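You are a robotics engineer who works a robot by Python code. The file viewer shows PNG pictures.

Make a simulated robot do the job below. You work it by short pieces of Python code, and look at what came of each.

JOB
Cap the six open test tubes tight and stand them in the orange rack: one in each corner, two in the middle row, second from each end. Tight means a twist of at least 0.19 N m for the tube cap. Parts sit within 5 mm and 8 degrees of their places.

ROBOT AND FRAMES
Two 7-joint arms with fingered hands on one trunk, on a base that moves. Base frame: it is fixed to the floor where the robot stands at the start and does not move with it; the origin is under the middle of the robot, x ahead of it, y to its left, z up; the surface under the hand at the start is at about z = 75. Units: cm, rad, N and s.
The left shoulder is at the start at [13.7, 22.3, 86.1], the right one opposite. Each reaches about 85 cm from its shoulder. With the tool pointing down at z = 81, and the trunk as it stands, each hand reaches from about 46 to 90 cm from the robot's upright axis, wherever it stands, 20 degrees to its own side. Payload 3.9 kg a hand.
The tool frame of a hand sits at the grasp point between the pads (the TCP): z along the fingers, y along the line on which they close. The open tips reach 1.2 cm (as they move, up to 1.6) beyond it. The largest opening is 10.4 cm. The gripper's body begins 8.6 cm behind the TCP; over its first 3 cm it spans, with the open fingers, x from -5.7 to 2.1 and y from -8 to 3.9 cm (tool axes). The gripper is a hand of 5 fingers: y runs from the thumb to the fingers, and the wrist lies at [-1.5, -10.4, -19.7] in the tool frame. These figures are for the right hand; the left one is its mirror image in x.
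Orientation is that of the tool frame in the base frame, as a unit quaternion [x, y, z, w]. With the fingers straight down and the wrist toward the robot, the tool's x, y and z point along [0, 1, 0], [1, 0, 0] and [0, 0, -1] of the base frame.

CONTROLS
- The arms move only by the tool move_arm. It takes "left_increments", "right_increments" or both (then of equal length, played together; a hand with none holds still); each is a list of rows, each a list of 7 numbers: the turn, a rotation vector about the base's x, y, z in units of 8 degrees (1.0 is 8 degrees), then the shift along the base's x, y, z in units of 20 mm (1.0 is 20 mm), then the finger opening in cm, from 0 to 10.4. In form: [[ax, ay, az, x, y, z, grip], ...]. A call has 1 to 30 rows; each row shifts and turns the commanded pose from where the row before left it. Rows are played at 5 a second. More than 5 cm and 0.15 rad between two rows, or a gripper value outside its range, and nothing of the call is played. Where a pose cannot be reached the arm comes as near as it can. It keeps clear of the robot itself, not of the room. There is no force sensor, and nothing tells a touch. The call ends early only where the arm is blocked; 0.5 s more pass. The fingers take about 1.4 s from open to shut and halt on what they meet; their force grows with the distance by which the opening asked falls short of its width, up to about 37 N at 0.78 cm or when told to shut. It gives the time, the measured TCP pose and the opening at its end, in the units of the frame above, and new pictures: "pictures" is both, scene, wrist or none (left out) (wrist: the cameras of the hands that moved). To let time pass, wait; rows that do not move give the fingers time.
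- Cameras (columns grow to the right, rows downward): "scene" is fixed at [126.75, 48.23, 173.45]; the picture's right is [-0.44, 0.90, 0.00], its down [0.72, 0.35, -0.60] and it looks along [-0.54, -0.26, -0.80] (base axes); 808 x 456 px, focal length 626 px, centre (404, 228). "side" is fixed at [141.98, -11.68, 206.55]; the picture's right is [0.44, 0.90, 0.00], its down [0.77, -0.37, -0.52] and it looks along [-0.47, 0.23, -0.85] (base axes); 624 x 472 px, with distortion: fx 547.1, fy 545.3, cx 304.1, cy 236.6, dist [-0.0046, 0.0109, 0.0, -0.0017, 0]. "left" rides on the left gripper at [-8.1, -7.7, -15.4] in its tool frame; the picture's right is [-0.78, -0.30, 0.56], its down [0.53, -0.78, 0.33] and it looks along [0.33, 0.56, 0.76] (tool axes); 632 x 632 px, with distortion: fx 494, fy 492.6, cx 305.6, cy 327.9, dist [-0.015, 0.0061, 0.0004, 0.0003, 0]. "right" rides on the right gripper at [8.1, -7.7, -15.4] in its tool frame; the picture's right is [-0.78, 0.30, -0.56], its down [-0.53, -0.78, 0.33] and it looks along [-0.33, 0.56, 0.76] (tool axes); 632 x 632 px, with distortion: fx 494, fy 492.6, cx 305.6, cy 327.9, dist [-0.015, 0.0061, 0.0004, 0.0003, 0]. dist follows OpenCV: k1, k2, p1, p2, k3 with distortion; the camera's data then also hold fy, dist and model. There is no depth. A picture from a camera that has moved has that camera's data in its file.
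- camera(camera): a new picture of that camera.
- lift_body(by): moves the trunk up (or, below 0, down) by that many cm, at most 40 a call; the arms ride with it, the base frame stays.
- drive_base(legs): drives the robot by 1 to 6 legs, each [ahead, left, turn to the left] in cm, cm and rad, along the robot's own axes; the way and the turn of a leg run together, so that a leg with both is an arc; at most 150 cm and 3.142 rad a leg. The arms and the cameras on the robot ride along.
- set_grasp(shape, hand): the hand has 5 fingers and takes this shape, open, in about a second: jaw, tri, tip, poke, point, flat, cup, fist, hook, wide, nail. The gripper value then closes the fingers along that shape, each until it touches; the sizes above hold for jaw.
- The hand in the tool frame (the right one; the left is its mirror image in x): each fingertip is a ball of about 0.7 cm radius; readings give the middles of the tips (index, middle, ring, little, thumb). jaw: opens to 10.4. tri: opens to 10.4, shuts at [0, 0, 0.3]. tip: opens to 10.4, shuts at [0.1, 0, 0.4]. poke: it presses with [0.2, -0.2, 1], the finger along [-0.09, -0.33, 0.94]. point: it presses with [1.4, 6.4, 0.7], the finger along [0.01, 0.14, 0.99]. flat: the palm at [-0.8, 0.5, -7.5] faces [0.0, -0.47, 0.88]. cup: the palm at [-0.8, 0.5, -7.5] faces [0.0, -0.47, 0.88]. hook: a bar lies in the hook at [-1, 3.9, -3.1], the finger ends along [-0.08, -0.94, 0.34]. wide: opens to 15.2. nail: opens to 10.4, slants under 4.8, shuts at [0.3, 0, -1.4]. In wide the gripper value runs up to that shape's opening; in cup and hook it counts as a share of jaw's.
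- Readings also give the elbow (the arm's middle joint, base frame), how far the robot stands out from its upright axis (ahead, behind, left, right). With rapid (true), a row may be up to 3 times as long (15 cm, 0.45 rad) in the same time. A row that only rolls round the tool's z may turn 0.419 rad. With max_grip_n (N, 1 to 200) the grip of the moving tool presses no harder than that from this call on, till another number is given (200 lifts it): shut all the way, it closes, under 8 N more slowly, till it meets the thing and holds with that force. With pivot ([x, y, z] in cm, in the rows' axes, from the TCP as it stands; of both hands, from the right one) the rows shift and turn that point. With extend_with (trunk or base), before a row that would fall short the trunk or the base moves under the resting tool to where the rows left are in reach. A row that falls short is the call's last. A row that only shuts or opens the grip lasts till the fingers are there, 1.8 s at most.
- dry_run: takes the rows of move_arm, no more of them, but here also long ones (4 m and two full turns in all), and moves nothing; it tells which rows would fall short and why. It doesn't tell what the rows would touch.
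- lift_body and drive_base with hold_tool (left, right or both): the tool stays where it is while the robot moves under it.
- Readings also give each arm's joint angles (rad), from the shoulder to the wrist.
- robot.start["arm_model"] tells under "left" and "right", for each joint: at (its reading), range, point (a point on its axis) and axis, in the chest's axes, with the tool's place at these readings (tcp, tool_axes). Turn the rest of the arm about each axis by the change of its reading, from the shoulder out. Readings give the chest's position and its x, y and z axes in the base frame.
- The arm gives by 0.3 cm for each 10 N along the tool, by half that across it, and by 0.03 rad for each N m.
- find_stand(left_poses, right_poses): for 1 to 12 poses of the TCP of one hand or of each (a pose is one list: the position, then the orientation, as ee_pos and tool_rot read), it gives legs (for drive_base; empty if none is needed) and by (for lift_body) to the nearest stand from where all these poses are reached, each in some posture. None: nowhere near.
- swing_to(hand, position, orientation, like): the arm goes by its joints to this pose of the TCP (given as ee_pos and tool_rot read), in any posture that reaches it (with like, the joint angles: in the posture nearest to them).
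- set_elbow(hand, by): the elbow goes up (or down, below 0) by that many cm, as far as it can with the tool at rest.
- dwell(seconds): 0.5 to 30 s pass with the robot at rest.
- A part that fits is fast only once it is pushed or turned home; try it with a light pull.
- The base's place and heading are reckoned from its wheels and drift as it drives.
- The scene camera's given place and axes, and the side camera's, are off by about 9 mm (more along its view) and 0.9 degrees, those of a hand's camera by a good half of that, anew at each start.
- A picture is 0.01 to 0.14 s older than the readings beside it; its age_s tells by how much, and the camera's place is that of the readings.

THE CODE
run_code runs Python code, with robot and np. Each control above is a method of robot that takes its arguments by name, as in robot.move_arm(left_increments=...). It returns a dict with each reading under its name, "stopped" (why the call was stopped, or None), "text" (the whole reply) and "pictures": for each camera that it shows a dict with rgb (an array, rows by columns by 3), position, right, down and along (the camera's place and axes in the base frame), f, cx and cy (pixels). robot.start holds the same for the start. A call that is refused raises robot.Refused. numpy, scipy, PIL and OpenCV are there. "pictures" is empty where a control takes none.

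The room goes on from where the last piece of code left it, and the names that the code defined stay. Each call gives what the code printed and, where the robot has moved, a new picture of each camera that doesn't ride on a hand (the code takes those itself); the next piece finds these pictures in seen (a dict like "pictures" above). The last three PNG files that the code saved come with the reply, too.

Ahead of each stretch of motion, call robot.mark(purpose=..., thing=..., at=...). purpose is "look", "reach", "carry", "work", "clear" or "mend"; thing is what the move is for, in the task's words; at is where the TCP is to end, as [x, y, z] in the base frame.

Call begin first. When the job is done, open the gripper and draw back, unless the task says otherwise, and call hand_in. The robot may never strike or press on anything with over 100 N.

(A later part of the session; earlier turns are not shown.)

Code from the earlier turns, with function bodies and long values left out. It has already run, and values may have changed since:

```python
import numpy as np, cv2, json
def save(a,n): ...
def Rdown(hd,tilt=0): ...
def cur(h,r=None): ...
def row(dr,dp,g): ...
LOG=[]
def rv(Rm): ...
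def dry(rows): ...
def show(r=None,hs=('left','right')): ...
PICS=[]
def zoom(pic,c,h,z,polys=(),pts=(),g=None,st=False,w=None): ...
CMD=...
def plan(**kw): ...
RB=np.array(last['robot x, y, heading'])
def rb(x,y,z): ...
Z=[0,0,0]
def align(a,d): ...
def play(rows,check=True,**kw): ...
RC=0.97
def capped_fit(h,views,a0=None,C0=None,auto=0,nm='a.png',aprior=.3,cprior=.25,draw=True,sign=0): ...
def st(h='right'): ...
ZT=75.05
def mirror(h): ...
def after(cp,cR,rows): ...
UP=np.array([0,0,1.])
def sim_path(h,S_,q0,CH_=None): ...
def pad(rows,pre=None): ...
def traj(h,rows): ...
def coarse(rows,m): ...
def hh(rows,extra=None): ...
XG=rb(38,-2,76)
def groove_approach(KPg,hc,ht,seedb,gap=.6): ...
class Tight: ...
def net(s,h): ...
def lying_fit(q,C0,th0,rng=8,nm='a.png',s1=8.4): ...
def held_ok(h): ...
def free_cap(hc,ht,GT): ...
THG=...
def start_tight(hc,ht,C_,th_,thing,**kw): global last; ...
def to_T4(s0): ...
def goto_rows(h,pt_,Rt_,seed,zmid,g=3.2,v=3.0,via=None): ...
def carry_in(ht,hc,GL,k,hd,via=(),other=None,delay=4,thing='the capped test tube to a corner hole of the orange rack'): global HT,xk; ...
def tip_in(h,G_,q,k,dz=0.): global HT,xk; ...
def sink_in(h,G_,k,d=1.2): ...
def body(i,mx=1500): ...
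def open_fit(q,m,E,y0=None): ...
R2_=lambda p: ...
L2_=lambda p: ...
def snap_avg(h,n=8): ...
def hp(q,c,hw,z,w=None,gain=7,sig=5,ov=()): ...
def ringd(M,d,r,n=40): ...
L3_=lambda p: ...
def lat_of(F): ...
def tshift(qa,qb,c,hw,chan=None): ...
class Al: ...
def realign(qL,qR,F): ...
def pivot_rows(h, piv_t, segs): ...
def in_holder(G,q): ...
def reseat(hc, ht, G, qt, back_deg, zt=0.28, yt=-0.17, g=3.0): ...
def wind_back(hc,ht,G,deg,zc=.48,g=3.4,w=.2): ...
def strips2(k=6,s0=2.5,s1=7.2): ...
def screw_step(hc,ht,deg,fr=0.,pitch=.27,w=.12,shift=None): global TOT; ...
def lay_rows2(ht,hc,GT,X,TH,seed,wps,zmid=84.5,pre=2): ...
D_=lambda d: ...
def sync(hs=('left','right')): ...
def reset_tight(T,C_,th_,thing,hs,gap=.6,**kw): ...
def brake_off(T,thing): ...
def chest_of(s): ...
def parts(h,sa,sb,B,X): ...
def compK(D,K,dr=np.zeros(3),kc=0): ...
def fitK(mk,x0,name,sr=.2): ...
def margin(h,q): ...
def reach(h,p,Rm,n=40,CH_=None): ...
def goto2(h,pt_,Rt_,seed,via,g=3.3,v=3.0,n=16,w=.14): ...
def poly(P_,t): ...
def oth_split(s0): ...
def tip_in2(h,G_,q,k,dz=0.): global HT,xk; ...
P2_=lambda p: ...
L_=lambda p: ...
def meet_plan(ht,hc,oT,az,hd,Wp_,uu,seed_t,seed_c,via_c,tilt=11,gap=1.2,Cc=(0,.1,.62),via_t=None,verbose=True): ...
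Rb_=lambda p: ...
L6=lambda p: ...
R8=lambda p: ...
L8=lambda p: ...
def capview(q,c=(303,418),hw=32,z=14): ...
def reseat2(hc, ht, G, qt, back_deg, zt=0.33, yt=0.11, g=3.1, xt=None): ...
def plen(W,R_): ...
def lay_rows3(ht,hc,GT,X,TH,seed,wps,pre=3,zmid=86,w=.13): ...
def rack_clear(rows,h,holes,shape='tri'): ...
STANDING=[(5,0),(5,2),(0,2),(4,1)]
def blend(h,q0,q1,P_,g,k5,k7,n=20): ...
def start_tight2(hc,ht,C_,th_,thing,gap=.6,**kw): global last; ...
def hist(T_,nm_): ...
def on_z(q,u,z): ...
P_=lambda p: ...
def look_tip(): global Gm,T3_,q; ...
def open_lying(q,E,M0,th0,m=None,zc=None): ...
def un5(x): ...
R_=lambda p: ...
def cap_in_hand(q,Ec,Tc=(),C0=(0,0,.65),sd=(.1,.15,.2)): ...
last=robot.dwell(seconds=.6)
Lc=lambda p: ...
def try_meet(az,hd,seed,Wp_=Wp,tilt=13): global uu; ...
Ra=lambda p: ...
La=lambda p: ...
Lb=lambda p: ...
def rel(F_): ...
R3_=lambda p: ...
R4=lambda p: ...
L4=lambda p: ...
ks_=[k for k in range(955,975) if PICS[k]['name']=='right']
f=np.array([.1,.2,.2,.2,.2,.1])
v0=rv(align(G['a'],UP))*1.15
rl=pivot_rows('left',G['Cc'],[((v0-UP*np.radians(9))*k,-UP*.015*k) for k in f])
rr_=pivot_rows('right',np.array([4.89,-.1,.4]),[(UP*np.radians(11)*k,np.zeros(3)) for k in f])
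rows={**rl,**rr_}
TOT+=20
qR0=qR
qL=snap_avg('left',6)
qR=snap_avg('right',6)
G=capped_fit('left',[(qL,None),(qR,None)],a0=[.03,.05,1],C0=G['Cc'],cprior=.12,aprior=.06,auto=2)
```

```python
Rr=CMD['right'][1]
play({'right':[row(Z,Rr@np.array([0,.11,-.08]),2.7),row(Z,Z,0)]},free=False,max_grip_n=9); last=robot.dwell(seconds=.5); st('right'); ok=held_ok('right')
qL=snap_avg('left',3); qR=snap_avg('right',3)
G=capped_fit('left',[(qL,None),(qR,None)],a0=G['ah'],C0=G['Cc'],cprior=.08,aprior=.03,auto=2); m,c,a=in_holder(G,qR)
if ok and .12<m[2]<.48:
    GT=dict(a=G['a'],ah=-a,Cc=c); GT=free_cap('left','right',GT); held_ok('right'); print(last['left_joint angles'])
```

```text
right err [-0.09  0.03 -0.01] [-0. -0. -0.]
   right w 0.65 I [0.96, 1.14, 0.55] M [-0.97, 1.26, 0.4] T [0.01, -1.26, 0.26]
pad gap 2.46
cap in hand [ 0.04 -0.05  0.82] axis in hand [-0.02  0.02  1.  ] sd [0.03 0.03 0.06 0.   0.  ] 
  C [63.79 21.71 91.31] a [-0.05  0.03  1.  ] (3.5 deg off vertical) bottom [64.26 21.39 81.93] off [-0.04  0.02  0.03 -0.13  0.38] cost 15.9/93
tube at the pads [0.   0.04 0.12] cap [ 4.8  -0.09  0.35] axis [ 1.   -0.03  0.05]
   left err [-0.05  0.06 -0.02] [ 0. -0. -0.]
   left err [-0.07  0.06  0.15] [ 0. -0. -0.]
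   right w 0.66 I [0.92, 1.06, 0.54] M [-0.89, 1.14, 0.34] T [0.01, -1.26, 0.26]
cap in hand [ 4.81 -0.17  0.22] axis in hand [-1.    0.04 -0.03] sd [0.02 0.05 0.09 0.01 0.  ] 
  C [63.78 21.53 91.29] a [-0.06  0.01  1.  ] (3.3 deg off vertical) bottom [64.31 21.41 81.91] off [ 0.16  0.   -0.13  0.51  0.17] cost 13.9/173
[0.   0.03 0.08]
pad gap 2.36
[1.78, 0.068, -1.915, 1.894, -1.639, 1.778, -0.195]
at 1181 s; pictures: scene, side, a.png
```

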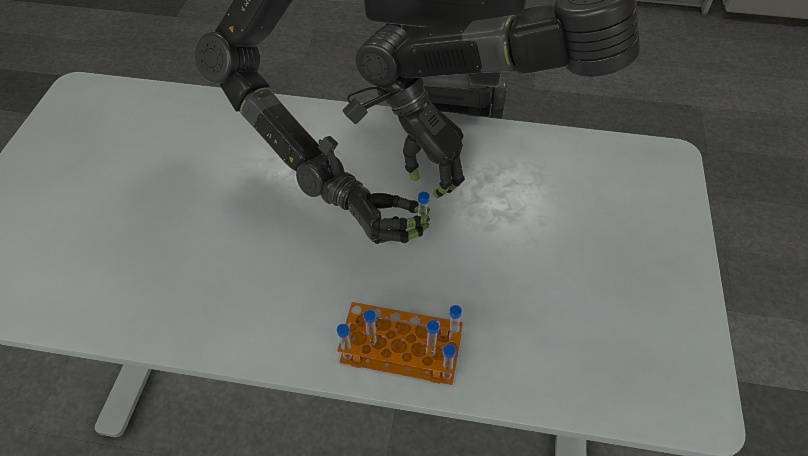

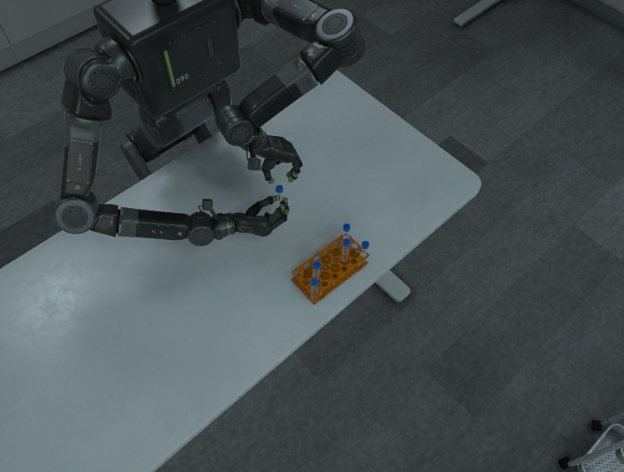

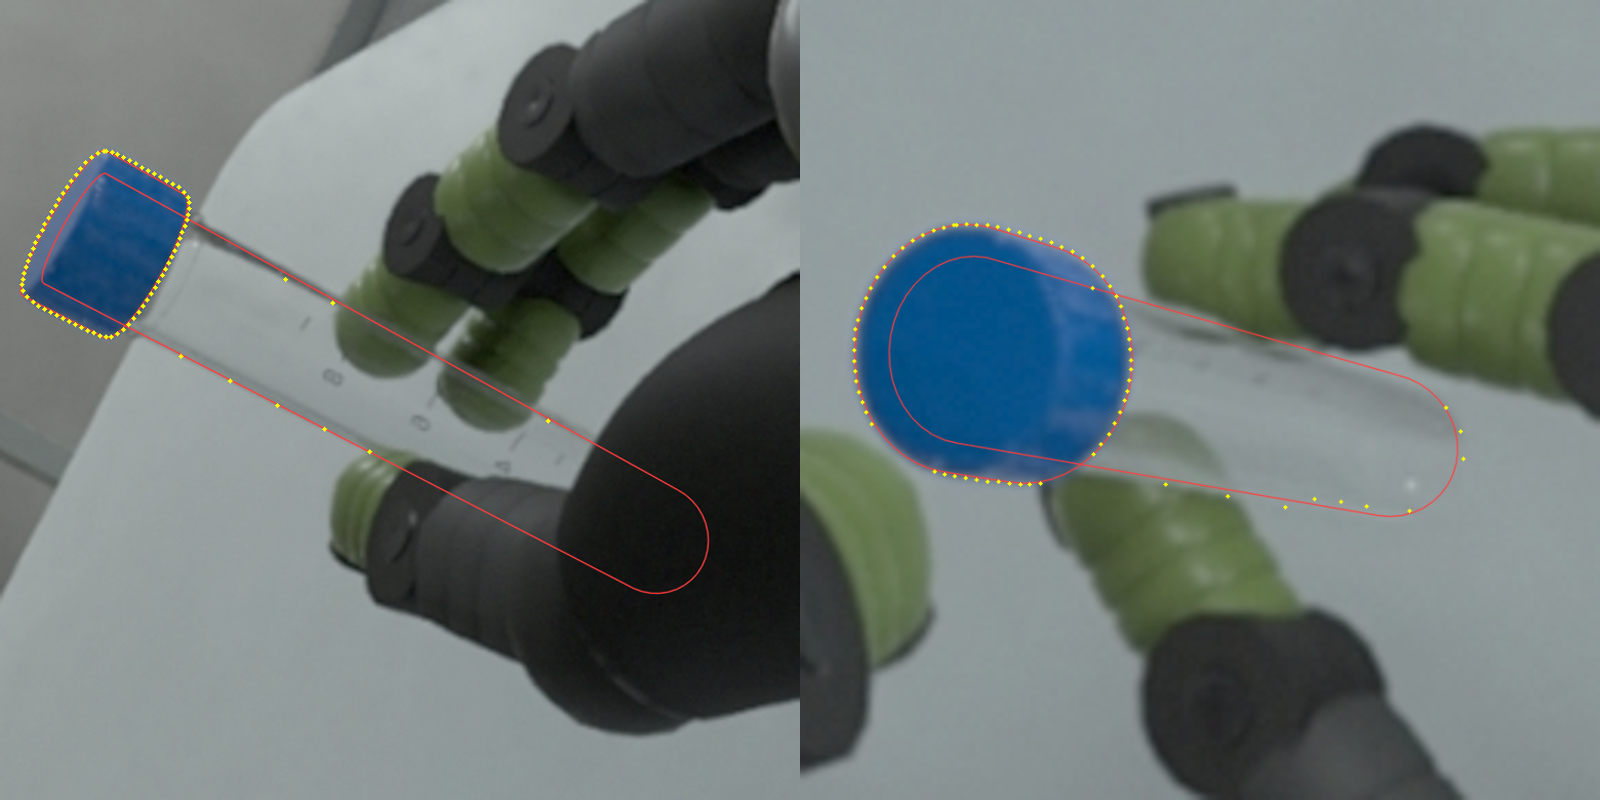

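```python
sync(); Rl=CMD['left'][1]; print(np.degrees(np.arctan2(Rl[1,1],Rl[0,1])-RB[2]),CMD['left'][0],rb(35.5,7,96))
wps=[(rb(36,3,96.5),D_(-250),3.3),(rb(35.5,5,96.5),D_(-195),3.3),(rb(35.5,7,96),D_(-140),3.3),(rb(35.5,12,95),D_(-90),3.3),(rb(36.5,14.5,92),D_(-35),3.3),(rb(37,14.5,87),Rdown(THG-np.pi/2),3.3)]
for pre in (18,24):
    rows,pl_,Rl_=lay_rows2('right','left',GT,XG,THG,[1.2,.55,-2.,1.95,.3,-1.1,1.9],wps,pre=pre); print(rack_clear(rows,'left',STANDING).min(),rack_clear(rows,'right',STANDING).min(),len(rows['left']))
```

```text
left bookkeeping off by [-0.1   0.04  0.02]
right bookkeeping off by [-0.03 -0.02 -0.  ]
65.7828220541081 [63.53 21.89 95.72] [62.09 26.02 96.  ]
[ 1.29  0.57 -2.02  2.02  0.33 -1.16  1.81] True
16 40 left hand would fall short: row 15, 16, 17, 18, 19, 20 (row 15: joint 3, 7 at its end (1 is at the shoulder); short by 0.5 cm and 0.14 rad; another posture of the arm reaches the last pose; with extend_with the robot looks for a place from which the rows are in reach) [ 6.4  6.5  6.8  7.   7.3  7.5  7.5  7.4  7.3  7.3  7.2  7.2  7.3  7.3  7.4  7.5  7.7  7.8  8.   8.3  8.7  9.4 10.2 11.1 12.3 13.4 12.9 12.3 11.7 11.2 10.8
 10.7 10.8 11.4 12.  12.2 10.5  8.9  7.5  6.6  6.2] tube low [81.2 81.2 81.2 81.2 81.2 81.2 81.2 81.2 81.2 81.2 81.2 81.2 81.2 81.2 81.2 81.2 81.2 81.2 81.2 81.  80.7 80.5 80.3 80.2 80.  79.7 79.3 79.  78.8 78.6 78.4
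 78.3 77.9 76.6 75.8 75.8 75.8 75.8 75.8 75.8 75.8] hand low 78.4663768728612 [ 1.05  0.61 -1.8   1.96  0.25 -1.18  1.63  1.  ]
[[ 1.78  0.07 -1.91  1.89 -1.64  1.78 -0.21  1.  ]
 [ 1.75  0.04 -1.88  1.74 -1.46  1.86  0.    1.  ]
 [ 1.71  0.03 -1.86  1.57 -1.27  1.91  0.26  1.  ]
 [ 1.69  0.09 -1.84  1.49 -1.12  1.87  0.55  1.  ]
 [ 1.67  0.18 -1.83  1.48 -0.98  1.77  0.84  1.  ]
 [ 1.66  0.31 -1.82  1.52 -0.9   1.61  1.13  1.  ]
 [ 1.66  0.45 -1.83  1.61 -0.85  1.4   1.41  1.  ]
 [ 1.68  0.62 -1.87  1.75 -0.87  1.15  1.71  1.  ]
 [ 1.74  0.79 -1.95  1.91 -0.97  0.89  2.05  1.  ]
 [ 1.85  0.91 -2.12  2.07 -1.21  0.62  2.53  1.  ]
 [ 2.12  0.81 -2.54  2.13 -1.32  0.26  2.97  0.  ]
 [ 2.04  0.89 -2.54  2.04 -1.14  0.23  2.97  0.  ]
 [ 1.89  0.94 -2.54  1.97 -0.94  0.05  2.97  0.  ]
 [ 1.76  0.58 -2.34  2.29  0.57 -1.27  2.17  1.  ]]
11.6 7.9 40
[ 1.29  0.57 -2.02  2.02  0.33 -1.16  1.81] True
16 40 left hand would fall short: row 15, 16, 17, 18, 19, 20 (row 15: joint 3, 7 at its end (1 is at the shoulder); short by 0.5 cm and 0.14 rad; another posture of the arm reaches the last pose; with extend_with the robot looks for a place from which the rows are in reach) [ 6.4  6.5  6.8  7.   7.3  7.5  7.5  7.4  7.3  7.3  7.2  7.2  7.3  7.3  7.4  7.5  7.7  7.8  8.   8.   7.8  7.7  7.7  7.7  7.9  8.5  9.5 10.5 11.3 12.  13.
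 14.  15.1 16.1 14.7 11.9  9.4  7.2  5.7  5.9  6.2] tube low [81.2 81.2 81.2 81.2 81.2 81.2 81.2 81.2 81.2 81.2 81.2 81.2 81.2 81.2 81.2 81.2 81.2 81.2 81.2 81.2 81.2 81.2 81.2 81.2 81.2 81.  80.7 80.5 80.3 80.2 80.
 79.7 79.3 79.  78.8 78.6 78.4 78.3 77.9 76.6 75.8] hand low 78.4663768728612 [ 1.05  0.61 -1.8   1.96  0.25 -1.18  1.63  1.  ]
[[ 1.78  0.07 -1.91  1.89 -1.64  1.78 -0.21  1.  ]
 [ 1.75  0.04 -1.88  1.74 -1.46  1.86  0.    1.  ]
 [ 1.71  0.03 -1.86  1.57 -1.27  1.91  0.26  1.  ]
 [ 1.69  0.09 -1.84  1.49 -1.12  1.87  0.55  1.  ]
 [ 1.67  0.18 -1.83  1.48 -0.98  1.77  0.84  1.  ]
 [ 1.66  0.31 -1.82  1.52 -0.9   1.61  1.13  1.  ]
 [ 1.66  0.45 -1.83  1.61 -0.85  1.4   1.41  1.  ]
 [ 1.68  0.62 -1.87  1.75 -0.87  1.15  1.71  1.  ]
 [ 1.74  0.79 -1.95  1.91 -0.97  0.89  2.05  1.  ]
 [ 1.85  0.91 -2.12  2.07 -1.21  0.62  2.53  1.  ]
 [ 2.12  0.81 -2.54  2.13 -1.32  0.26  2.97  0.  ]
 [ 2.04  0.89 -2.54  2.04 -1.14  0.23  2.97  0.  ]
 [ 1.89  0.94 -2.54  1.97 -0.94  0.05  2.97  0.  ]
 [ 1.76  0.58 -2.34  2.29  0.57 -1.27  2.17  1.  ]]
11.6 7.9 40
at 1181 s; pictures: scene, side
```

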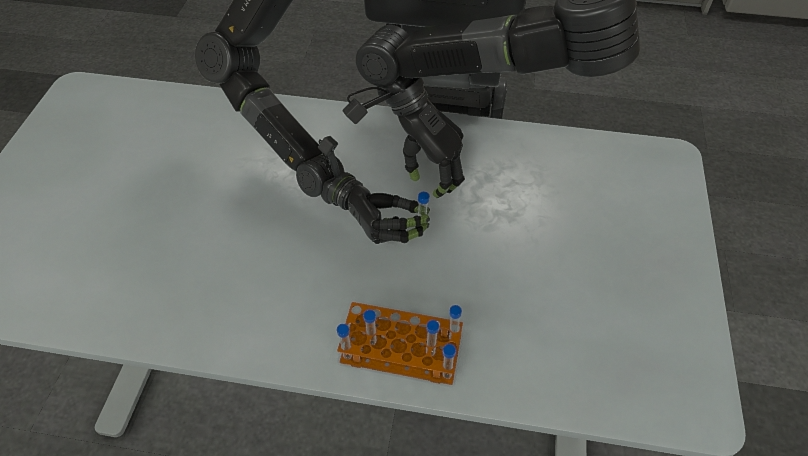

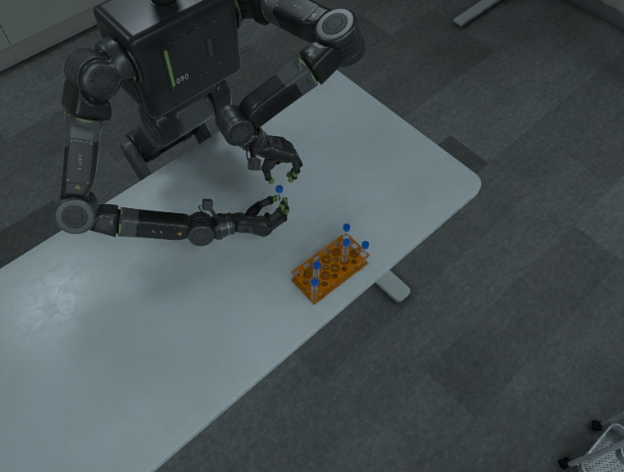

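```python
prev=None
for l in LOG:
    if 'left_joint angles' in l and 1040<l['time']<1112:
        q_=np.array(l['left_joint angles'])
        if prev is None or np.abs(q_-prev).max()>.08: print(round(l['time']),np.round(q_,2),l['left_shape'],np.round(l['left_ee_pos'],1)); prev=q_
```

```text
1041 [ 1.16 -0.11 -1.57  0.82 -1.34  1.61  1.08] tri [68.6 13.9 79.6]
1047 [ 1.35  0.2  -1.97  1.98  0.64 -1.69  2.14] tri [64.1 21.2 83.3]
1053 [ 1.2   0.07 -2.07  1.7   0.53 -1.56  2.16] hook [65.4 18.4 74.8]
1056 [ 1.14  0.09 -2.04  1.66  0.44 -1.55  2.14] hook [65.5 18.3 74. ]
1063 [ 1.1   0.06 -2.05  1.72  0.4  -1.65  2.19] hook [63.2 17.  74. ]
1066 [ 1.07  0.02 -1.93  1.63  0.54 -1.75  2.24] hook [64.  17.1 74.7]
1078 [ 1.67  0.94 -2.06  2.39  0.61 -1.06  1.42] hook [60.5 33.8 92.1]
1090 [ 1.68  0.47 -1.9   2.27  0.78 -1.29  1.65] tri [63.8 21.4 95.2]
1100 [ 1.53  0.05 -1.85  1.28  0.92 -1.26  1.59] tri [85.1 21.3 90.6]
1108 [ 1.43  0.05 -1.88  1.23  0.82 -1.16  1.65] tri [85.2 21.4 85.3]
1111 [ 1.51  0.09 -1.85  1.31  0.89 -1.21  1.63] tri [85.  21.3 89.6]
at 1181 s; pictures: none, as the robot has not moved
```

```python
wps=[(rb(36,7,96.5),D_(48),3.3),(rb(36.5,13,93.5),D_(25),3.3),(rb(37,14.5,87),Rdown(THG-np.pi/2),3.3)]
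for pre in (2,4):
    rows,pl_,Rl_=lay_rows2('right','left',GT,XG,THG,[1.2,.55,-2.,1.95,.3,-1.1,1.9],wps,pre=pre); print(rack_clear(rows,'left',STANDING).min(),rack_clear(rows,'right',STANDING).min(),len(rows['left']))
T_=Tight('left','right',np.r_[XG[:2],ZT+RC],THG,yaw=3)
pk,Rk=T_.P['left']; pe,Re=after(*CMD['left'],rows['left']); q_=sim_path('left',traj('left',rows),last['left_joint angles'])[-1][:7]
r3,S3=plan(v=1.5,w=.06,start={'left':(pe,Re)},left=[(pk,Rk,3.3),(pk-T_.b*3,Rk,3.3)]); print(np.round(sim_path('left',S3['left'],q_),2)); print(T_.b,pk)
print(robot.dry_run(left_increments=coarse(rows['left'],10)+coarse(r3['left'],10),right_increments=coarse(rows['right'],10)+[row(Z,Z,0)]*len(coarse(r3['left'],10)))['text'][:300])
```

```text
[ 1.29  0.57 -2.02  2.02  0.33 -1.16  1.81] True
16 9 every row is in reach [ 6.4  6.8  7.6  8.4  9.5 10.9 12.4 11.8 11.1 10.4  9.1  7.9  6.7  5.6  4.7  4.1  4.3  5.5  6.2] tube low [81.2 81.2 81.2 81.  80.7 80.5 80.3 80.2 80.  79.7 79.3 79.  78.8 78.6 78.4 78.3 77.9 76.6 75.8] hand low 78.4663768728612 [ 1.05  0.61 -1.8   1.96  0.25 -1.18  1.63  1.  ]
[[ 1.78  0.07 -1.91  1.89 -1.64  1.78 -0.21  1.  ]
 [ 1.85  0.21 -1.98  2.11 -1.81  1.71 -0.45  1.  ]
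 [ 1.87  0.45 -2.18  2.3  -2.2   1.49 -0.75  1.  ]
 [ 1.78  0.54 -2.36  2.28 -2.55  1.28 -0.9   1.  ]]
11.6 7.9 18
[ 1.29  0.57 -2.02  2.02  0.33 -1.16  1.81] True
16 9 every row is in reach [ 6.4  6.8  7.6  8.1  8.4  9.3 10.8 11.4 12.  12.4 11.5 10.4  9.1  7.9  6.7  5.6  4.7  4.1  4.3  5.5  6.2] tube low [81.2 81.2 81.2 81.2 81.2 81.  80.7 80.5 80.3 80.2 80.  79.7 79.3 79.  78.8 78.6 78.4 78.3 77.9 76.6 75.8] hand low 78.4663768728612 [ 1.05  0.61 -1.8   1.96  0.25 -1.18  1.63  1.  ]
[[ 1.78  0.07 -1.91  1.89 -1.64  1.78 -0.21  1.  ]
 [ 1.85  0.21 -1.98  2.11 -1.81  1.71 -0.45  1.  ]
 [ 1.87  0.45 -2.18  2.3  -2.2   1.49 -0.75  1.  ]
 [ 1.78  0.54 -2.36  2.28 -2.55  1.28 -0.9   1.  ]]
11.6 7.9 20
[[ 1.78  0.54 -2.36  2.28 -2.55  1.28 -0.9   1.  ]
 [ 1.76  0.51 -2.36  2.27 -2.55  1.29 -0.88  1.  ]
 [ 1.73  0.47 -2.34  2.23 -2.55  1.31 -0.86  1.  ]
 [ 1.69  0.42 -2.33  2.2  -2.54  1.33 -0.84  1.  ]
 [ 1.66  0.38 -2.32  2.17 -2.54  1.35 -0.83  1.  ]
 [ 1.63  0.33 -2.31  2.13 -2.53  1.37 -0.82  1.  ]
 [ 1.6   0.29 -2.3   2.09 -2.52  1.38 -0.81  1.  ]
 [ 1.57  0.25 -2.29  2.05 -2.51  1.39 -0.8   1.  ]
 [ 1.54  0.21 -2.29  2.01 -2.51  1.4  -0.79  1.  ]
 [ 1.51  0.17 -2.28  1.97 -2.5   1.41 -0.79  1.  ]
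 [ 1.48  0.13 -2.28  1.92 -2.49  1.41 -0.79  1.  ]
 [ 1.45  0.09 -2.27  1.87 -2.48  1.42 -0.79  1.  ]
 [ 1.43  0.05 -2.27  1.82 -2.48  1.42 -0.79  1.  ]
 [ 1.4   0.02 -2.27  1.77 -2.47  1.42 -0.8   1.  ]
 [ 1.37 -0.02 -2.27  1.73 -2.47  1.43 -0.8   1.  ]
 [ 1.35 -0.05 -2.27  1.72 -2.47  1.45 -0.78  1.  ]
 [ 1.33 -0.06 -2.27  1.73 -2.47  1.48 -0.76  1.  ]
 [ 1.33 -0.07 -2.27  1.74 -2.47  1.49 -0.75  1.  ]]
[ 0.91  0.42 -0.  ] [65.4  18.29 74.19]
every row is in reach
left fingertips at the last pose, as now bent (base frame): [[65.1, 17.3, 73.8], [64.4, 18.9, 74.0], [61.0, 18.5, 79.8], [60.3, 19.3, 80.6], [60.5, 15.9, 73.8]]
right fingertips at the last pose, as now bent (base frame): [[69.4, 14.8, 76.3], [70.1, 13.2, 76.3], [69.6, 10.8, 83
at 1181 s; pictures: scene, side
```

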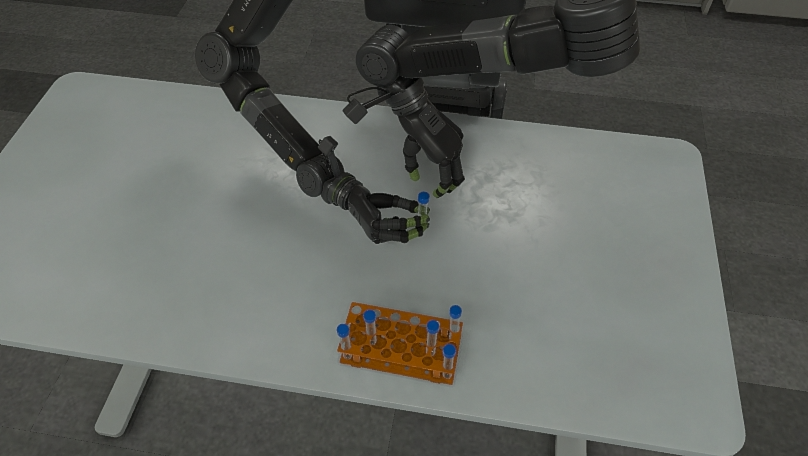

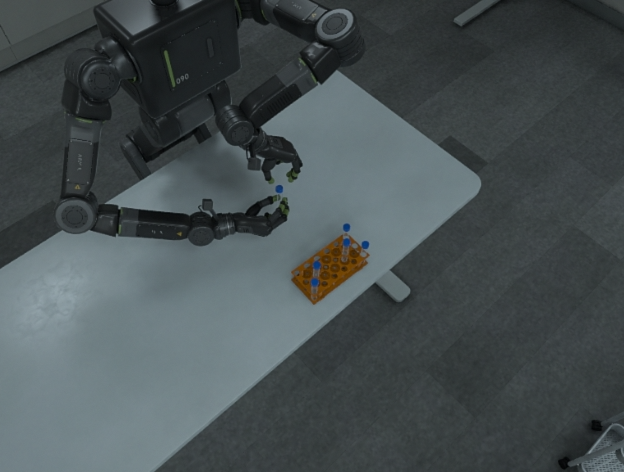

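```python
rows,pl_,Rl_=lay_rows2('right','left',GT,XG,THG,[1.2,.55,-2.,1.95,.3,-1.1,1.9],wps,pre=2)
nm6='sixth capped test tube'
robot.mark(purpose='carry',thing=nm6+' (lay it on the table to tighten its cap)',at=[float(v) for v in pl_])
r=dict(rows); r['right']=r['right']+[row(Z,-UP*.58*f,0) for f in(.5,.33,.17)]; play(pad(r),free=False); st('right'); print(cur('right')[0],pl_)
robot.mark(purpose='clear',thing='let go of the '+nm6+' on the table',at=[float(v) for v in CMD['right'][0]+UP*3])
play({'right':[row(Z,Z,g) for g in(1.2,2.0,3.2)]},free=False); play({'right':[row(Z,UP*z,3.2) for z in(.6,1.2,1.4)]})
qR=snap_avg('right',3); CT,thT=lying_fit(qR,XG,THG,s1=7.5); print(CT,np.degrees(thT-THG)); show()
for i in range(654,668):
    b=body(i,900)
    if 'TT' in b: print('--',i); print(b)
```

```text
[ 1.29  0.57 -2.02  2.02  0.33 -1.16  1.81] True
16 9 every row is in reach [ 6.4  6.8  7.6  8.4  9.5 10.9 12.4 11.8 11.1 10.4  9.1  7.9  6.7  5.6  4.7  4.1  4.3  5.5  6.2] tube low [81.2 81.2 81.2 81.  80.7 80.5 80.3 80.2 80.  79.7 79.3 79.  78.8 78.6 78.4 78.3 77.9 76.6 75.8] hand low 78.4663768728612 [ 1.05  0.61 -1.8   1.96  0.25 -1.18  1.63  1.  ]
[[ 1.78  0.07 -1.91  1.89 -1.64  1.78 -0.21  1.  ]
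 [ 1.85  0.21 -1.98  2.11 -1.81  1.71 -0.45  1.  ]
 [ 1.87  0.45 -2.18  2.3  -2.2   1.49 -0.75  1.  ]
 [ 1.78  0.54 -2.36  2.28 -2.55  1.28 -0.9   1.  ]]
   right err [ 0.05  0.16 -0.09] [0. 0. 0.]
   left err [-0.06 -0.11 -0.01] [0.   0.   0.01]
   right w 0.37 I [0.82, 0.47, 0.28] M [-1.07, 0.49, 0.12] T [0.13, -0.41, 0.11]
[68.84 13.72 76.1 ] [68.79 13.56 76.07]
   right err [-0.04 -0.03  0.09] [ 0. -0. -0.]
   right err [-0.    0.13 -0.05] [0. 0. 0.]
cap [66.44 17.68 76.09] th 120.8
[66.44 17.68 76.09] 6.000000000000009
t 1190.3 stopped None chest [27.35, 9.74, 121.03]
left [61.59 33.53 86.99] x [-0.43  0.91  0.01] z [-0.    0.01 -1.  ] hd 25.2 w 3.49 
   q [1.719, 0.572, -2.29, 2.285, -2.552, 1.342, -0.949] elb [48.11, 55.74, 123.51] 
   tips [[-0.76, 2.26, 0.37], [0.76, 2.33, 0.33], [2.53, -0.71, -5.5], [3.58, -0.97, -6.22], [-0.02, -2.48, 0.27]]
right [68.79 13.69 79.34] x [-0.38  0.92  0.06] z [-0.03  0.05 -1.  ] hd 22.4 w 3.15 
   q [1.087, 0.635, -1.777, 2.03, 0.304, -1.22, 1.609] elb [64.8, -21.74, 107.18] 
   tips [[0.87, 2.32, 0.41], [-0.83, 2.31, 0.43], [-2.54, -0.66, -5.54], [-3.53, -0.79, -6.18], [-0.04, -2.36, 0.32]]
-- 658
qL=snap_avg('left',3); qR=snap_avg('right',3)
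C1_,t1_=lying_fit(qL,CT,thT,rng=3,s1=7.5,nm='b.png'); Cr=cap_lying(qR,C1_,t1_); print(CT,C1_,Cr,np.degrees([thT,t1_]))
<def start_tight2>
if np.linalg.norm(C1_-CT)<.35 and abs(t1_-thT)<.03:
    CT=(CT+C1_+np.r_[Cr[:2],CT[2]])/3; thT=(thT+t1_)/2; TTold=TT; sync()
    TT=start_tight2('left','right',CT,thT,nm5,yaw=3); print(TT.ok); TT.errs('hover'); TT.pics(1); show()

-- 659
for nm_,T_ in(('T4',T0_),('T0a',T1_),('T0b',TTold),('now',TT)):
    for k in range(min(2,len(T_.S))):
        for h in('left','right'):
            s_=T_.S[k][h]['state']; print(nm_,k,h,s_[h+'_grip_width'],s_[h+'_fingertips'][:3],np.round(s_[h+'_joint angles'],2))
save(np.hstack([zoom(T_.S[0]['right'],proj(camO(T_.S[0]['right']),T_.X['left'])[0],55,5,g=.55) for T_ in(T0_,T1_,TT)]),'b.png')
for h in('left','right'): print(h,'D now\n',np.round(TT.B@TT.D(h)*100,2))

-- 661
play({h:[row(Z,Z,.6)] for h in('left','right')},free=False); st('left'); st('right')
TT.S=[]; TT.snap(); TT.hov={h:TT.q[h]['tool'][0]-CMD[h][0] for h in('left','right')}; TT.errs('hover'); print(last['time'])
save(np.hstack([zoom(T_.S[0]['right'],proj(camO(T_.S[0]['right']),T_.X['left'])[0],55,5,g=.55) for T_ in(T1_,TTold,TT)]),'b.png')

-- 665
last=robot.dwell(seconds=.8); st('left'); st('right')
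TT.S=[]; TT.snap(); TT.hov={h:TT.q[h]['tool'][0]-CMD[h][0] for h in('left','right')}; TT.errs('hover'); print(last['time'])
save(np.hstack([zoom(T_.S[0]['right'],proj(camO(T_.S[0]['right']),T_.X['left'])[0],55,5,g=.55) for T_ in(T1_,TTold,TT)]),'b.png')

-- 666
TT.P['left']=(TT.P['left'][0]-TT.a*.08,TT.P['left'][1])
TT.press(Nc=51.5,Nb=54.5,pre=1); print(last['stopped']); TT.pics(2)
for T_ in(T0_,TTold):
    for h in('left','right'):
        S_=T_.S[1]; print(h,'earlier err',np.round(T_.B@(S_[h]['tool'][0]-S_['cmd'][h][0]),2),'at',np.round(T_.B@(S_[h]['tool'][0]-T_.P[h][0]),2))

-- 667
TT.roll(Fb=18,db=.15,dc=1.05,ub=-.06,uc=-.05); print(last['stopped']); TT.pics(2)
at 1190 s; pictures: scene, side, a.png
```

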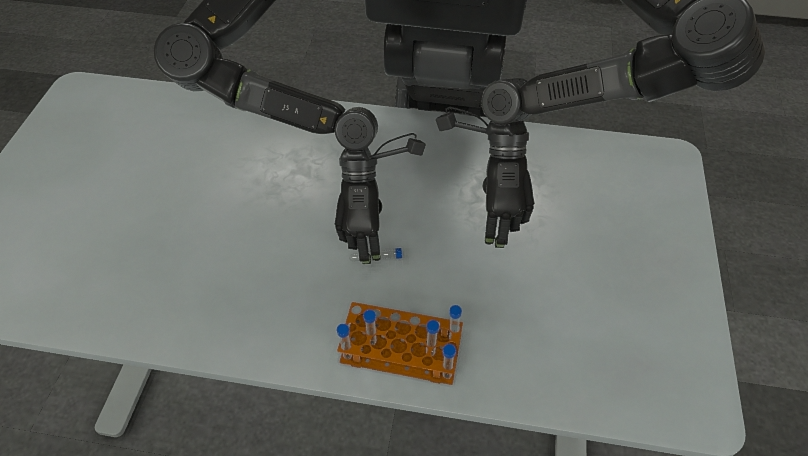

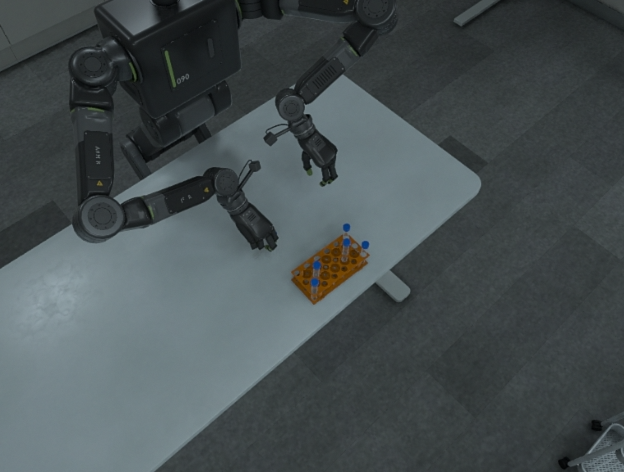

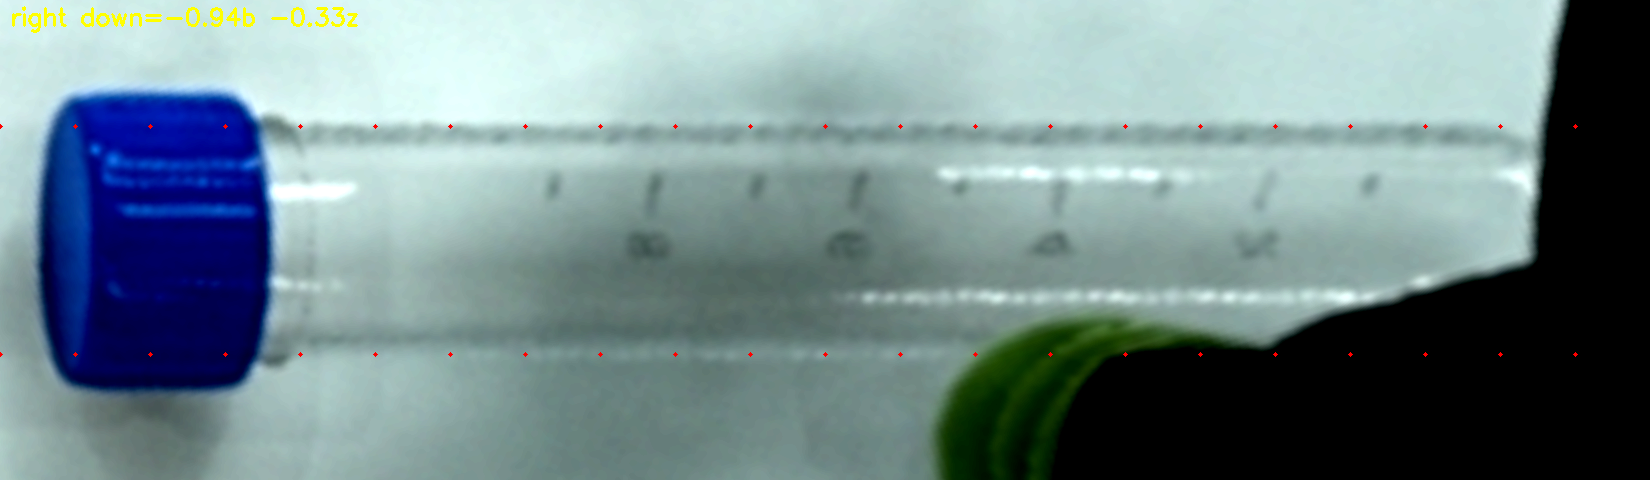

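```python
CT,thT=lying_fit(qR,CT,thT,rng=4,s1=7.5); print(CT,np.degrees(thT))
```

```text
cap [66.44 17.68 76.09] th 120.8
[66.44 17.68 76.09] 120.78231111437523
at 1190 s; pictures: a.png
```

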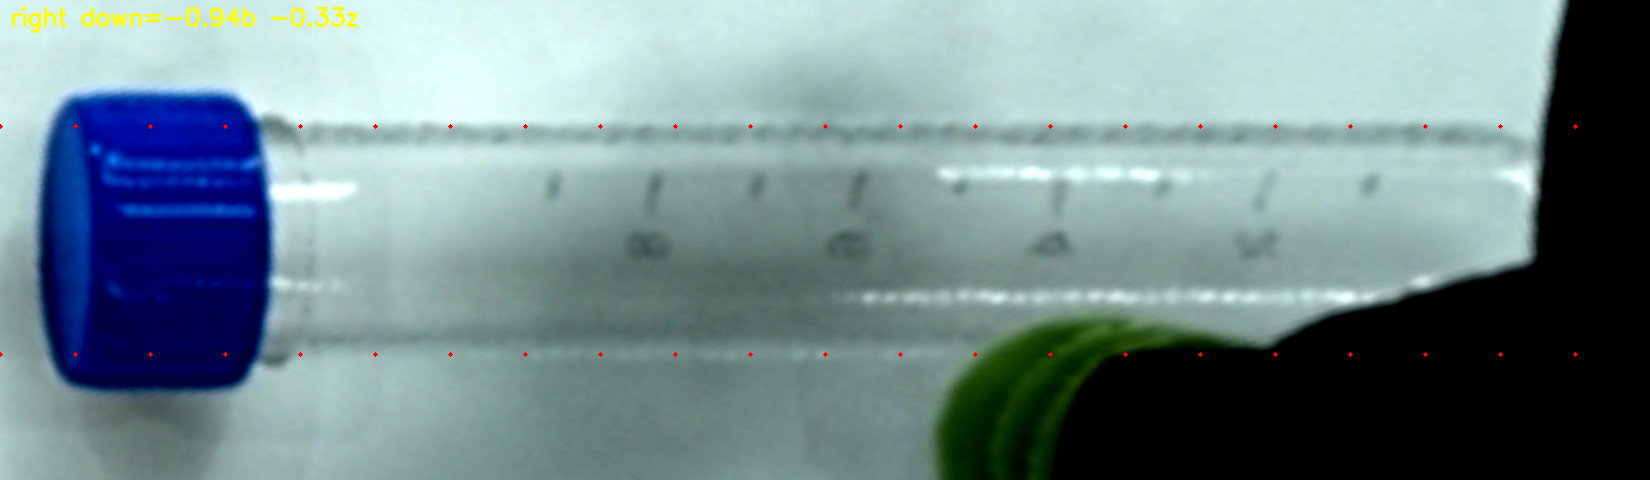

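```python
for i in range(667,686):
    b=body(i,900)
    if b: print('--',i); print(b)
print(Tight.__mro__)
```

```text
-- 667
TT.roll(Fb=18,db=.15,dc=1.05,ub=-.06,uc=-.05); print(last['stopped']); TT.pics(2)

-- 668
TT.roll(Fb=3,Fc=6,db=.15,dc=1.0,turn=3,uc=.2,ub=-.03); print(last['stopped']); TT.pics(2)

-- 669
<def hist>
for nm_,T_ in(('T4',T0_),('T0a',T1_),('T0b',TTold),('T2',TT)): hist(T_,nm_)
C2,t2=lying_fit(TT.q['left'],TT.C-TT.b*1.15+TT.a*.15,TT.th+np.radians(8),rng=4,s1=6.5,nm='c.png'); print(TT.B@(C2-TT.C),np.degrees(t2-TT.th))
save(np.vstack([unw3(T1_.S[k]['left'],T1_.C,T1_.th,gain=4,w=1.7)[60:] for k in(1,2,3)]),'b.png')

-- 670
print(inspect.getsource(reset_tight))
brake_off(TT,'fifth tube'); hist(TT,'T2')
C2,t2=lying_fit(TT.q['left'],TT.C-TT.b*1.6,TT.th+np.radians(12),rng=4,s1=6.5,nm='c.png'); print(TT.B@(C2-TT.C),np.degrees(t2-TT.th))

-- 671
Cr=cap_lying(TT.q['right'],C2,t2); print(TT.B@(Cr-TT.C)); C2=(C2+np.r_[Cr[:2],C2[2]])/2; t3=TT.th+np.radians(13.5)
T2_=Tight('left','right',C2,t3,yaw=3); h='right'; p,Rm=CMD[h]; pk,Rk=T2_.P[h]; v=rv(Rk@Rm.T); d=pk-p
dd=T2_.D(h)@np.array([0,0,56]); wb=T2_.D(h)@np.array([0,-22,0]); vr=T2_.a*np.radians(11); R2=ex(vr)@Rk
t=robot.dry_run(right_increments=[row(v/4,d*[1,1,0]/4,.6)]*4+[row(Z,UP*d[2],.6),row(Z,dd,.6),row(vr,wb+T2_.b*.2+(Rk-R2)@T2_.K,.6)])['text']; print(t[:300])
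if 'every row is in reach' in t:
    T2a=TT; TT=reset_tight(T2a,C2,t3,nm5,('left',),yaw=3); TT.errs('hover'); TT.pics(1); show()

-- 672
S_keep,hov_keep,q_keep=TT.S,TT.hov,TT.q; Cs_,ts_=TT.seen
TT=Tight('left','right',Cs_-TT.b*.03,ts_,yaw=3); TT.S=S_keep; TT.hov=hov_keep; TT.q=q_keep
TT.press(Nc=52,Nb=55,pre=1); print(last['stopped'])
if not last['stopped']:
    TT.pics(2); hist(TT,'T2b')

-- 673
TT.roll(Fb=21,db=.15,dc=1.35,ub=-.03,uc=-.05); print(last['stopped']); TT.pics(2); hist(TT,'T2b')

-- 674
brake_off(TT,'fifth tube'); hist(TT,'T2b')
C2,t2=lying_fit(TT.q['left'],TT.C-TT.b*1.0,TT.th+np.radians(7),rng=4,s1=6.5,nm='c.png'); db_=TT.b@(C2-TT.C); print(TT.B@(C2-TT.C),np.degrees(t2-TT.th))
print(inspect.getsource(leave_rows)); print(inspect.getsource(handover_rows)); print(inspect.getsource(pass_cap))

-- 675
TT.C=TT.C+TT.a*(TT.a@(C2-TT.C)-.15)
q,CT,thT=end_tight(TT,rb(36,15,92),D_(-20),nm5,dth=np.degrees(t2-TT.th),db=db_+.1); print(CT,np.degrees(thT)); show()

-- 676
GT=repick('right',q,CT,thT+np.radians(.4),nm5); ok=held_ok('right')
if ok: rows=handover_rows('right','left',GT,[.2,.7,-1.1,1.84,.95,.35,1.1],-20)

-- 677
robot.mark(purpose='carry',thing=nm5+' (upright, to the other hand)',at=[float(v) for v in Wp])
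play(rows); held_ok('right'); qt,qc=snap('right','left')
GT=capped_fit('right',[(qt,None),(qc,None)],a0=GT['ah'],C0=GT['Cc'],cprior=.25,aprior=.04,auto=2); print(at_pads(GT))
for f in [take_cap,release_carry2,tube_clear,carry_in,tip_in2,sink_in,set_down,standing_fit,hang2]:
    try: print(inspect.getsource(f))
    except Exception as e: print(f.__name__,inspect.signature(f))
for i in range(592,603):
    print('--',i); print(body(i,900))

-- 678
GL,G2=pass_cap('left','right',GT,qc,'cap of the '+nm5)
print(inspect.getsource(release_carry2)); print(inspect.getsource(tube_grasp)); print(inspect.getsource(reach))
print(''.join(linecache.getlines('code597')))
print(''.join(linecache.getlines('code603'))[:1500]); print(''.join(linecache.getlines('code605'))[:2500])

-- 679
print(robot.start['stands out'],[ (r['time'],r['stands out']) for r in LOG[:6]], np.min([r['stands out'] for r in LOG],axis=0))
S_=snap('scene','side'); sc,sd=S_
n_=np.array([.963,.269]); l_=np.array([-.269,.963])
<def on_z>
for u in[(556,436),(586,438),(555,455),(588,455),(120,362),(150,367),(97,428),(122,434)]:
    X=on_z(sc,u,3); print('scene',u,np.round([X[:2]@n_,X[:2]@l_],1))
for u in[(378,278),(392,270),(398,303),(411,294)]:
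    X=on_z(sd,u,3); print('side',u,np.round([X[:2]@n_,X[:2]@l_],1))
print('robot',RB[:2]@n_,RB[:2]@l_)
save(cv2.resize(gam(robot.start['pictures']['side']['rgb'],.6),None,fx=2.5,fy=2.5,interpolation=cv2.INTER_CUBIC),'a.png')
save(cv2.resize(gam(robot.start['pictures']['scene']['rgb'],.6),None,fx=2,fy=2,interpolation=cv2.INTER_CUBIC),'b.png')
save(cv2.resize(gam(sd['rgb'],.6),None,fx=2.5,fy=2.5,interpolation=cv2.INTER_CUBIC),'c.png')

-- 680
p5,R5=tube_grasp('left',5); print(p5,np.degrees(np.arctan2(R5[1,1],R5[0,1])-RB[2]),tubeW(5))
Rz=rotm(UP,RB[2]); C1w=np.array([43.9,41.1,76.18]); print(Rz.T@(p5-np.r_[RB[:2],0]),Rz.T@(C1w-np.r_[RB[:2],0]))
for ah_,lf in((0,0),(0,5),(0,7),(0,9),(2,5),(2,7),(2,9)):
    CH_=(CH[0]+Rz@[ah_,lf,0],CH[1]); o=[]
    for dh in(0,8):
        q_,ok=ik('left',p5,rotm(UP,np.radians(dh))@R5,CH_,[1.1,.2,-1.6,.6,-1.3,1.5,1.2],it=150); o.append('%s %s'%(ok,np.round(q_,2)))
    print(ah_,lf,o)
CH_=(CH[0]+Rz@[0,8,0],CH[1])
for hd in(120,90,60,30,0,-30):
    qs=reach('right',C1w,D_(hd),n=40,CH_=CH_); A_=[q_ for q_ in qs if q_[5]>0 and q_[6]<0]; N_=[q_ for q_ in qs if q_[5]<0 or q_[6]>0]
    print(hd,'A',[np.round(q_,2).tolist() for q_ in A_[:2]],'other',[np.round(q_,2).tolist() for q_ in N_[:1]])
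for hd in(-40,-20,0):
    qs=reach('left',np.r_[HT((0,0))[:2],85.3],D_(hd),n=20,CH_=CH_); print('hole',hd,[np.rou
-- 681
R5r=rotm(UP,np.pi)@R5
for dh in(0,-6):
    qs=reach('left',p5,rotm(UP,np.radians(dh))@R5r,n=40); print(dh,[np.round(q_,2).tolist() for q_ in qs if q_[5]<0][:3])
pwR=rb(36,-25,87); RwR=D_(10)
oth=goto2('right',pwR,RwR,[1.3,.8,-2.1,2.,.2,-1.0,1.5],[rb(35,-15,87.5)],g=4.2,w=.14)
for hd in(10,20):
    rows,tl=release_carry2('right','left',GL,HT((1,1)),hd,via=[np.array([74,21.5,91.8])],other=oth,delay=4); print(hd,tube_clear(rows,'left',GL,[HT(k) for k in STANDING]))
    rr_={'left':rows['left']+[row(Z,-UP*2.7,0)]*2}; print(dry(pad({**rr_,'right':rows['right']}))[:200])

-- 682
with contextlib.redirect_stdout(io.StringIO()) as o_:
    q,G=carry_in('right','left',GL,(1,1),10,via=[np.array([74,21.5,91.8])],other=oth,thing='fifth capped test tube to the middle row of the orange rack, second hole from the right end')
print('\n'.join(l for l in o_.getvalue().split('\n') if not l.startswith((' [','[['))))
q=snap_avg('left',6); save(zoom(q,(350,430),55,10,g=.6,w=90),'c.png')

-- 683
P_=lambda p:cc((260,375),10,p)
Ec=[P_(p) for p in[(143,400),(155,310),(195,215),(260,145),(370,116),(630,213),(680,275),(703,365),(690,480),(165,490),(220,570)]]
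E=[P_(p) for p in[(720,288),(950,390),(1200,502),(1400,598),(1465,655),(1500,740),(1478,825),(1420,875),(1340,888),(1200,850),(1000,785),(800,718)]]
G=hang2(q,E,Ec,np.array([.15,.17,.45]),GL['ah']); HT,xk,U=rack_auto(q,xk); print('bottom - hole',np.round(G['B']-HT((1,1)),2),HT((1,1)))
cam=camO(q); save(zoom(q,(350,430),55,10,[proj(cam,ring3(HT((1,1)),.87)),tube_outline(cam,G['C']+G['a']*SEAT,G['a'],L=LT)[0],hull(cyl_sil(cam,G['C']-G['a']*HC/2,G['a'],RC,HC))],E+Ec,g=.6,w=90),'a.png')
print(inspect.getsource(insert_pose)); print(inspect.getsource(insert_check))

-- 684
q,G=tip_in2('left',G,q,(1,1)); c_=proj(camO(q),HT((1,1)))[0]-[25,10]; o_=(round(c_[0])-75,round(c_[1])-50); print(o_,HT((1,1)))

-- 685
import time,inspect
print(time.strftime('%H:%M:%S %d %b'))
print(inspect.getsource(sink_in)); print(inspect.getsource(set_down))
print(G); print(STANDING)
(<class 'Tight'>, <class 'object'>)
at 1190 s; pictures: none, as the robot has not moved
```

```python
import inspect
print(CT, np.degrees(thT), nm6)
```

```text
[66.44 17.68 76.09] 120.78231111437523 sixth capped test tube
at 1190 s; pictures: none, as the robot has not moved
```

```python
sync()
for h in ('left','right'):
    p,Rm=CMD[h]; print(h,np.round(p,2),np.round(Rm,2).tolist(),last[h+'_shape'],last[h+'_grip_width'],np.round(last[h+'_joint angles'],2))
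    for nm_,t in (('finger',[0.6,5.9,.3]),('thumb',[0,-6,.2]),('little',[-4.3,5.7,-1.9]),('hookth',[5.7,0,-3])):
        print('  ',nm_,np.round(p+Rm@(np.array(t)*mirror(h)),1))
T_=Tight('left','right',CT,thT,yaw=3)
for h in T_.P: print(h,np.round(T_.P[h][0],2),np.round(T_.P[h][1],2).tolist())
rows=groove_approach(T_.P,'left','right',None)
for i in range(735,700,-1):
    try:
        b_=body(i)
    except Exception as e: continue
    if 'start_tight' in b_ and 'def ' not in b_ and 'getsource' not in b_: print(i,b_[:600]); print('---')
```

```text
left bookkeeping off by [ 0.04 -0.04 -0.01]
right bookkeeping off by [-0.01 -0.01  0.  ]
left [61.66 33.61 86.99] [[-0.42, 0.91, -0.0], [0.91, 0.42, -0.0], [-0.0, -0.0, -1.0]] tri 3.49 [ 1.72  0.57 -2.29  2.28 -2.55  1.34 -0.95]
   finger [67.3 35.5 86.7]
   thumb [56.2 31.1 86.8]
   little [65.  39.9 88.9]
   hookth [64.1 28.4 90. ]
right [68.78 13.59 79.38] [[-0.38, 0.92, -0.03], [0.92, 0.38, 0.05], [0.06, -0.0, -1.0]] tri 3.15 [ 1.09  0.64 -1.78  2.03  0.3  -1.22  1.61]
   finger [74.  16.4 79.1]
   thumb [63.2 11.3 79.2]
   little [75.7 11.7 81. ]
   hookth [66.7 18.7 82.7]
right [73.04  8.44 73.68] [[-0.79, -0.58, 0.19], [-0.53, 0.81, 0.23], [-0.29, 0.08, -0.95]]
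left [65.02 17.87 74.19] [[-0.55, 0.83, -0.02], [0.83, 0.55, 0.07], [0.07, 0.02, -1.0]]
16 every row is in reach [4.  3.7 3.3 3.3 3.5 3.9 4.4 4.7 5.1 4.6 4.3 4.  3.7 3.  2.6 2.8 2.9]
[ 1.5   0.58 -2.46  1.48  0.07  0.44  0.57  1.  ] [ 1.31 -0.04 -2.19  1.66 -2.43  1.52 -0.79  1.  ]
at 1190 s; pictures: scene, side
```

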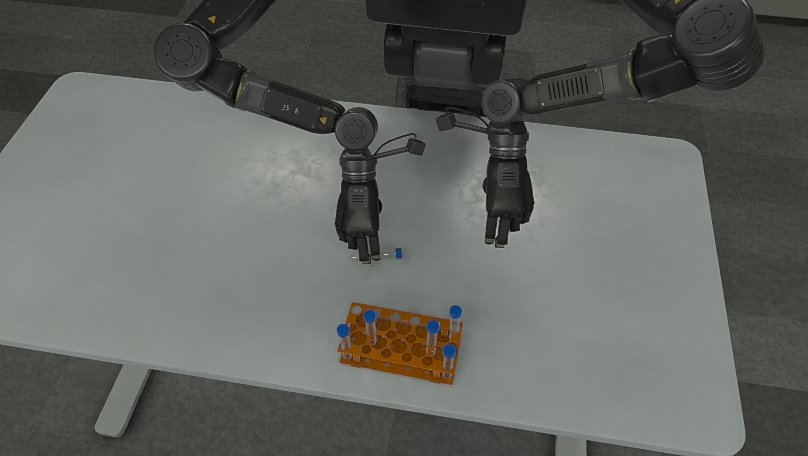

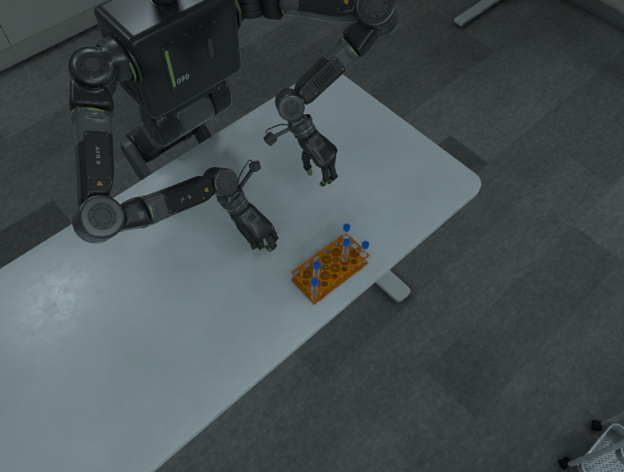

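```python
sync(); TT=start_tight('left','right',CT,thT,nm6,yaw=3); print(TT.ok,last['stopped'],[last[h+'_grip_width'] for h in('left','right')])
save(np.hstack([TT.q['left']['rgb'],TT.q['right']['rgb']]),'a.png')
```

```text
left bookkeeping off by [0. 0. 0.]
right bookkeeping off by [0. 0. 0.]
16 every row is in reach [4.  3.7 3.3 3.3 3.5 3.9 4.4 4.7 5.1 4.6 4.3 4.  3.7 3.  2.6 2.8 2.9]
[ 1.5   0.58 -2.46  1.48  0.07  0.44  0.57  1.  ] [ 1.31 -0.04 -2.19  1.66 -2.43  1.52 -0.79  1.  ]
[4.  4.6 6.1 7.8 8.6 8.6 8.6 8.9 8.9 8.3 7.7 7.2 6.8 6.3 5.9 4.9 3.8 3.  2.9 2.9]
   right err [-0.    0.01  0.07] [ 0.  0. -0.]
   left err [0.05 0.06 0.  ] [ 0. -0. -0.]
   left w 0.23 I [-0.66, 0.18, -5.14] M [1.0, 0.23, -4.97] T [-4.89, 4.83, -4.2]
   right w 0.28 I [0.84, 0.22, -5.19] M [-0.99, 0.03, -4.94] T [5.01, 4.81, -4.12]
cap [66.52 17.82 76.09] th 120.8
moved [ 0.08  0.13 -0.  ] turned 0.0
True None [0.23, 0.28]
at 1198 s; pictures: scene, side, a.png
```

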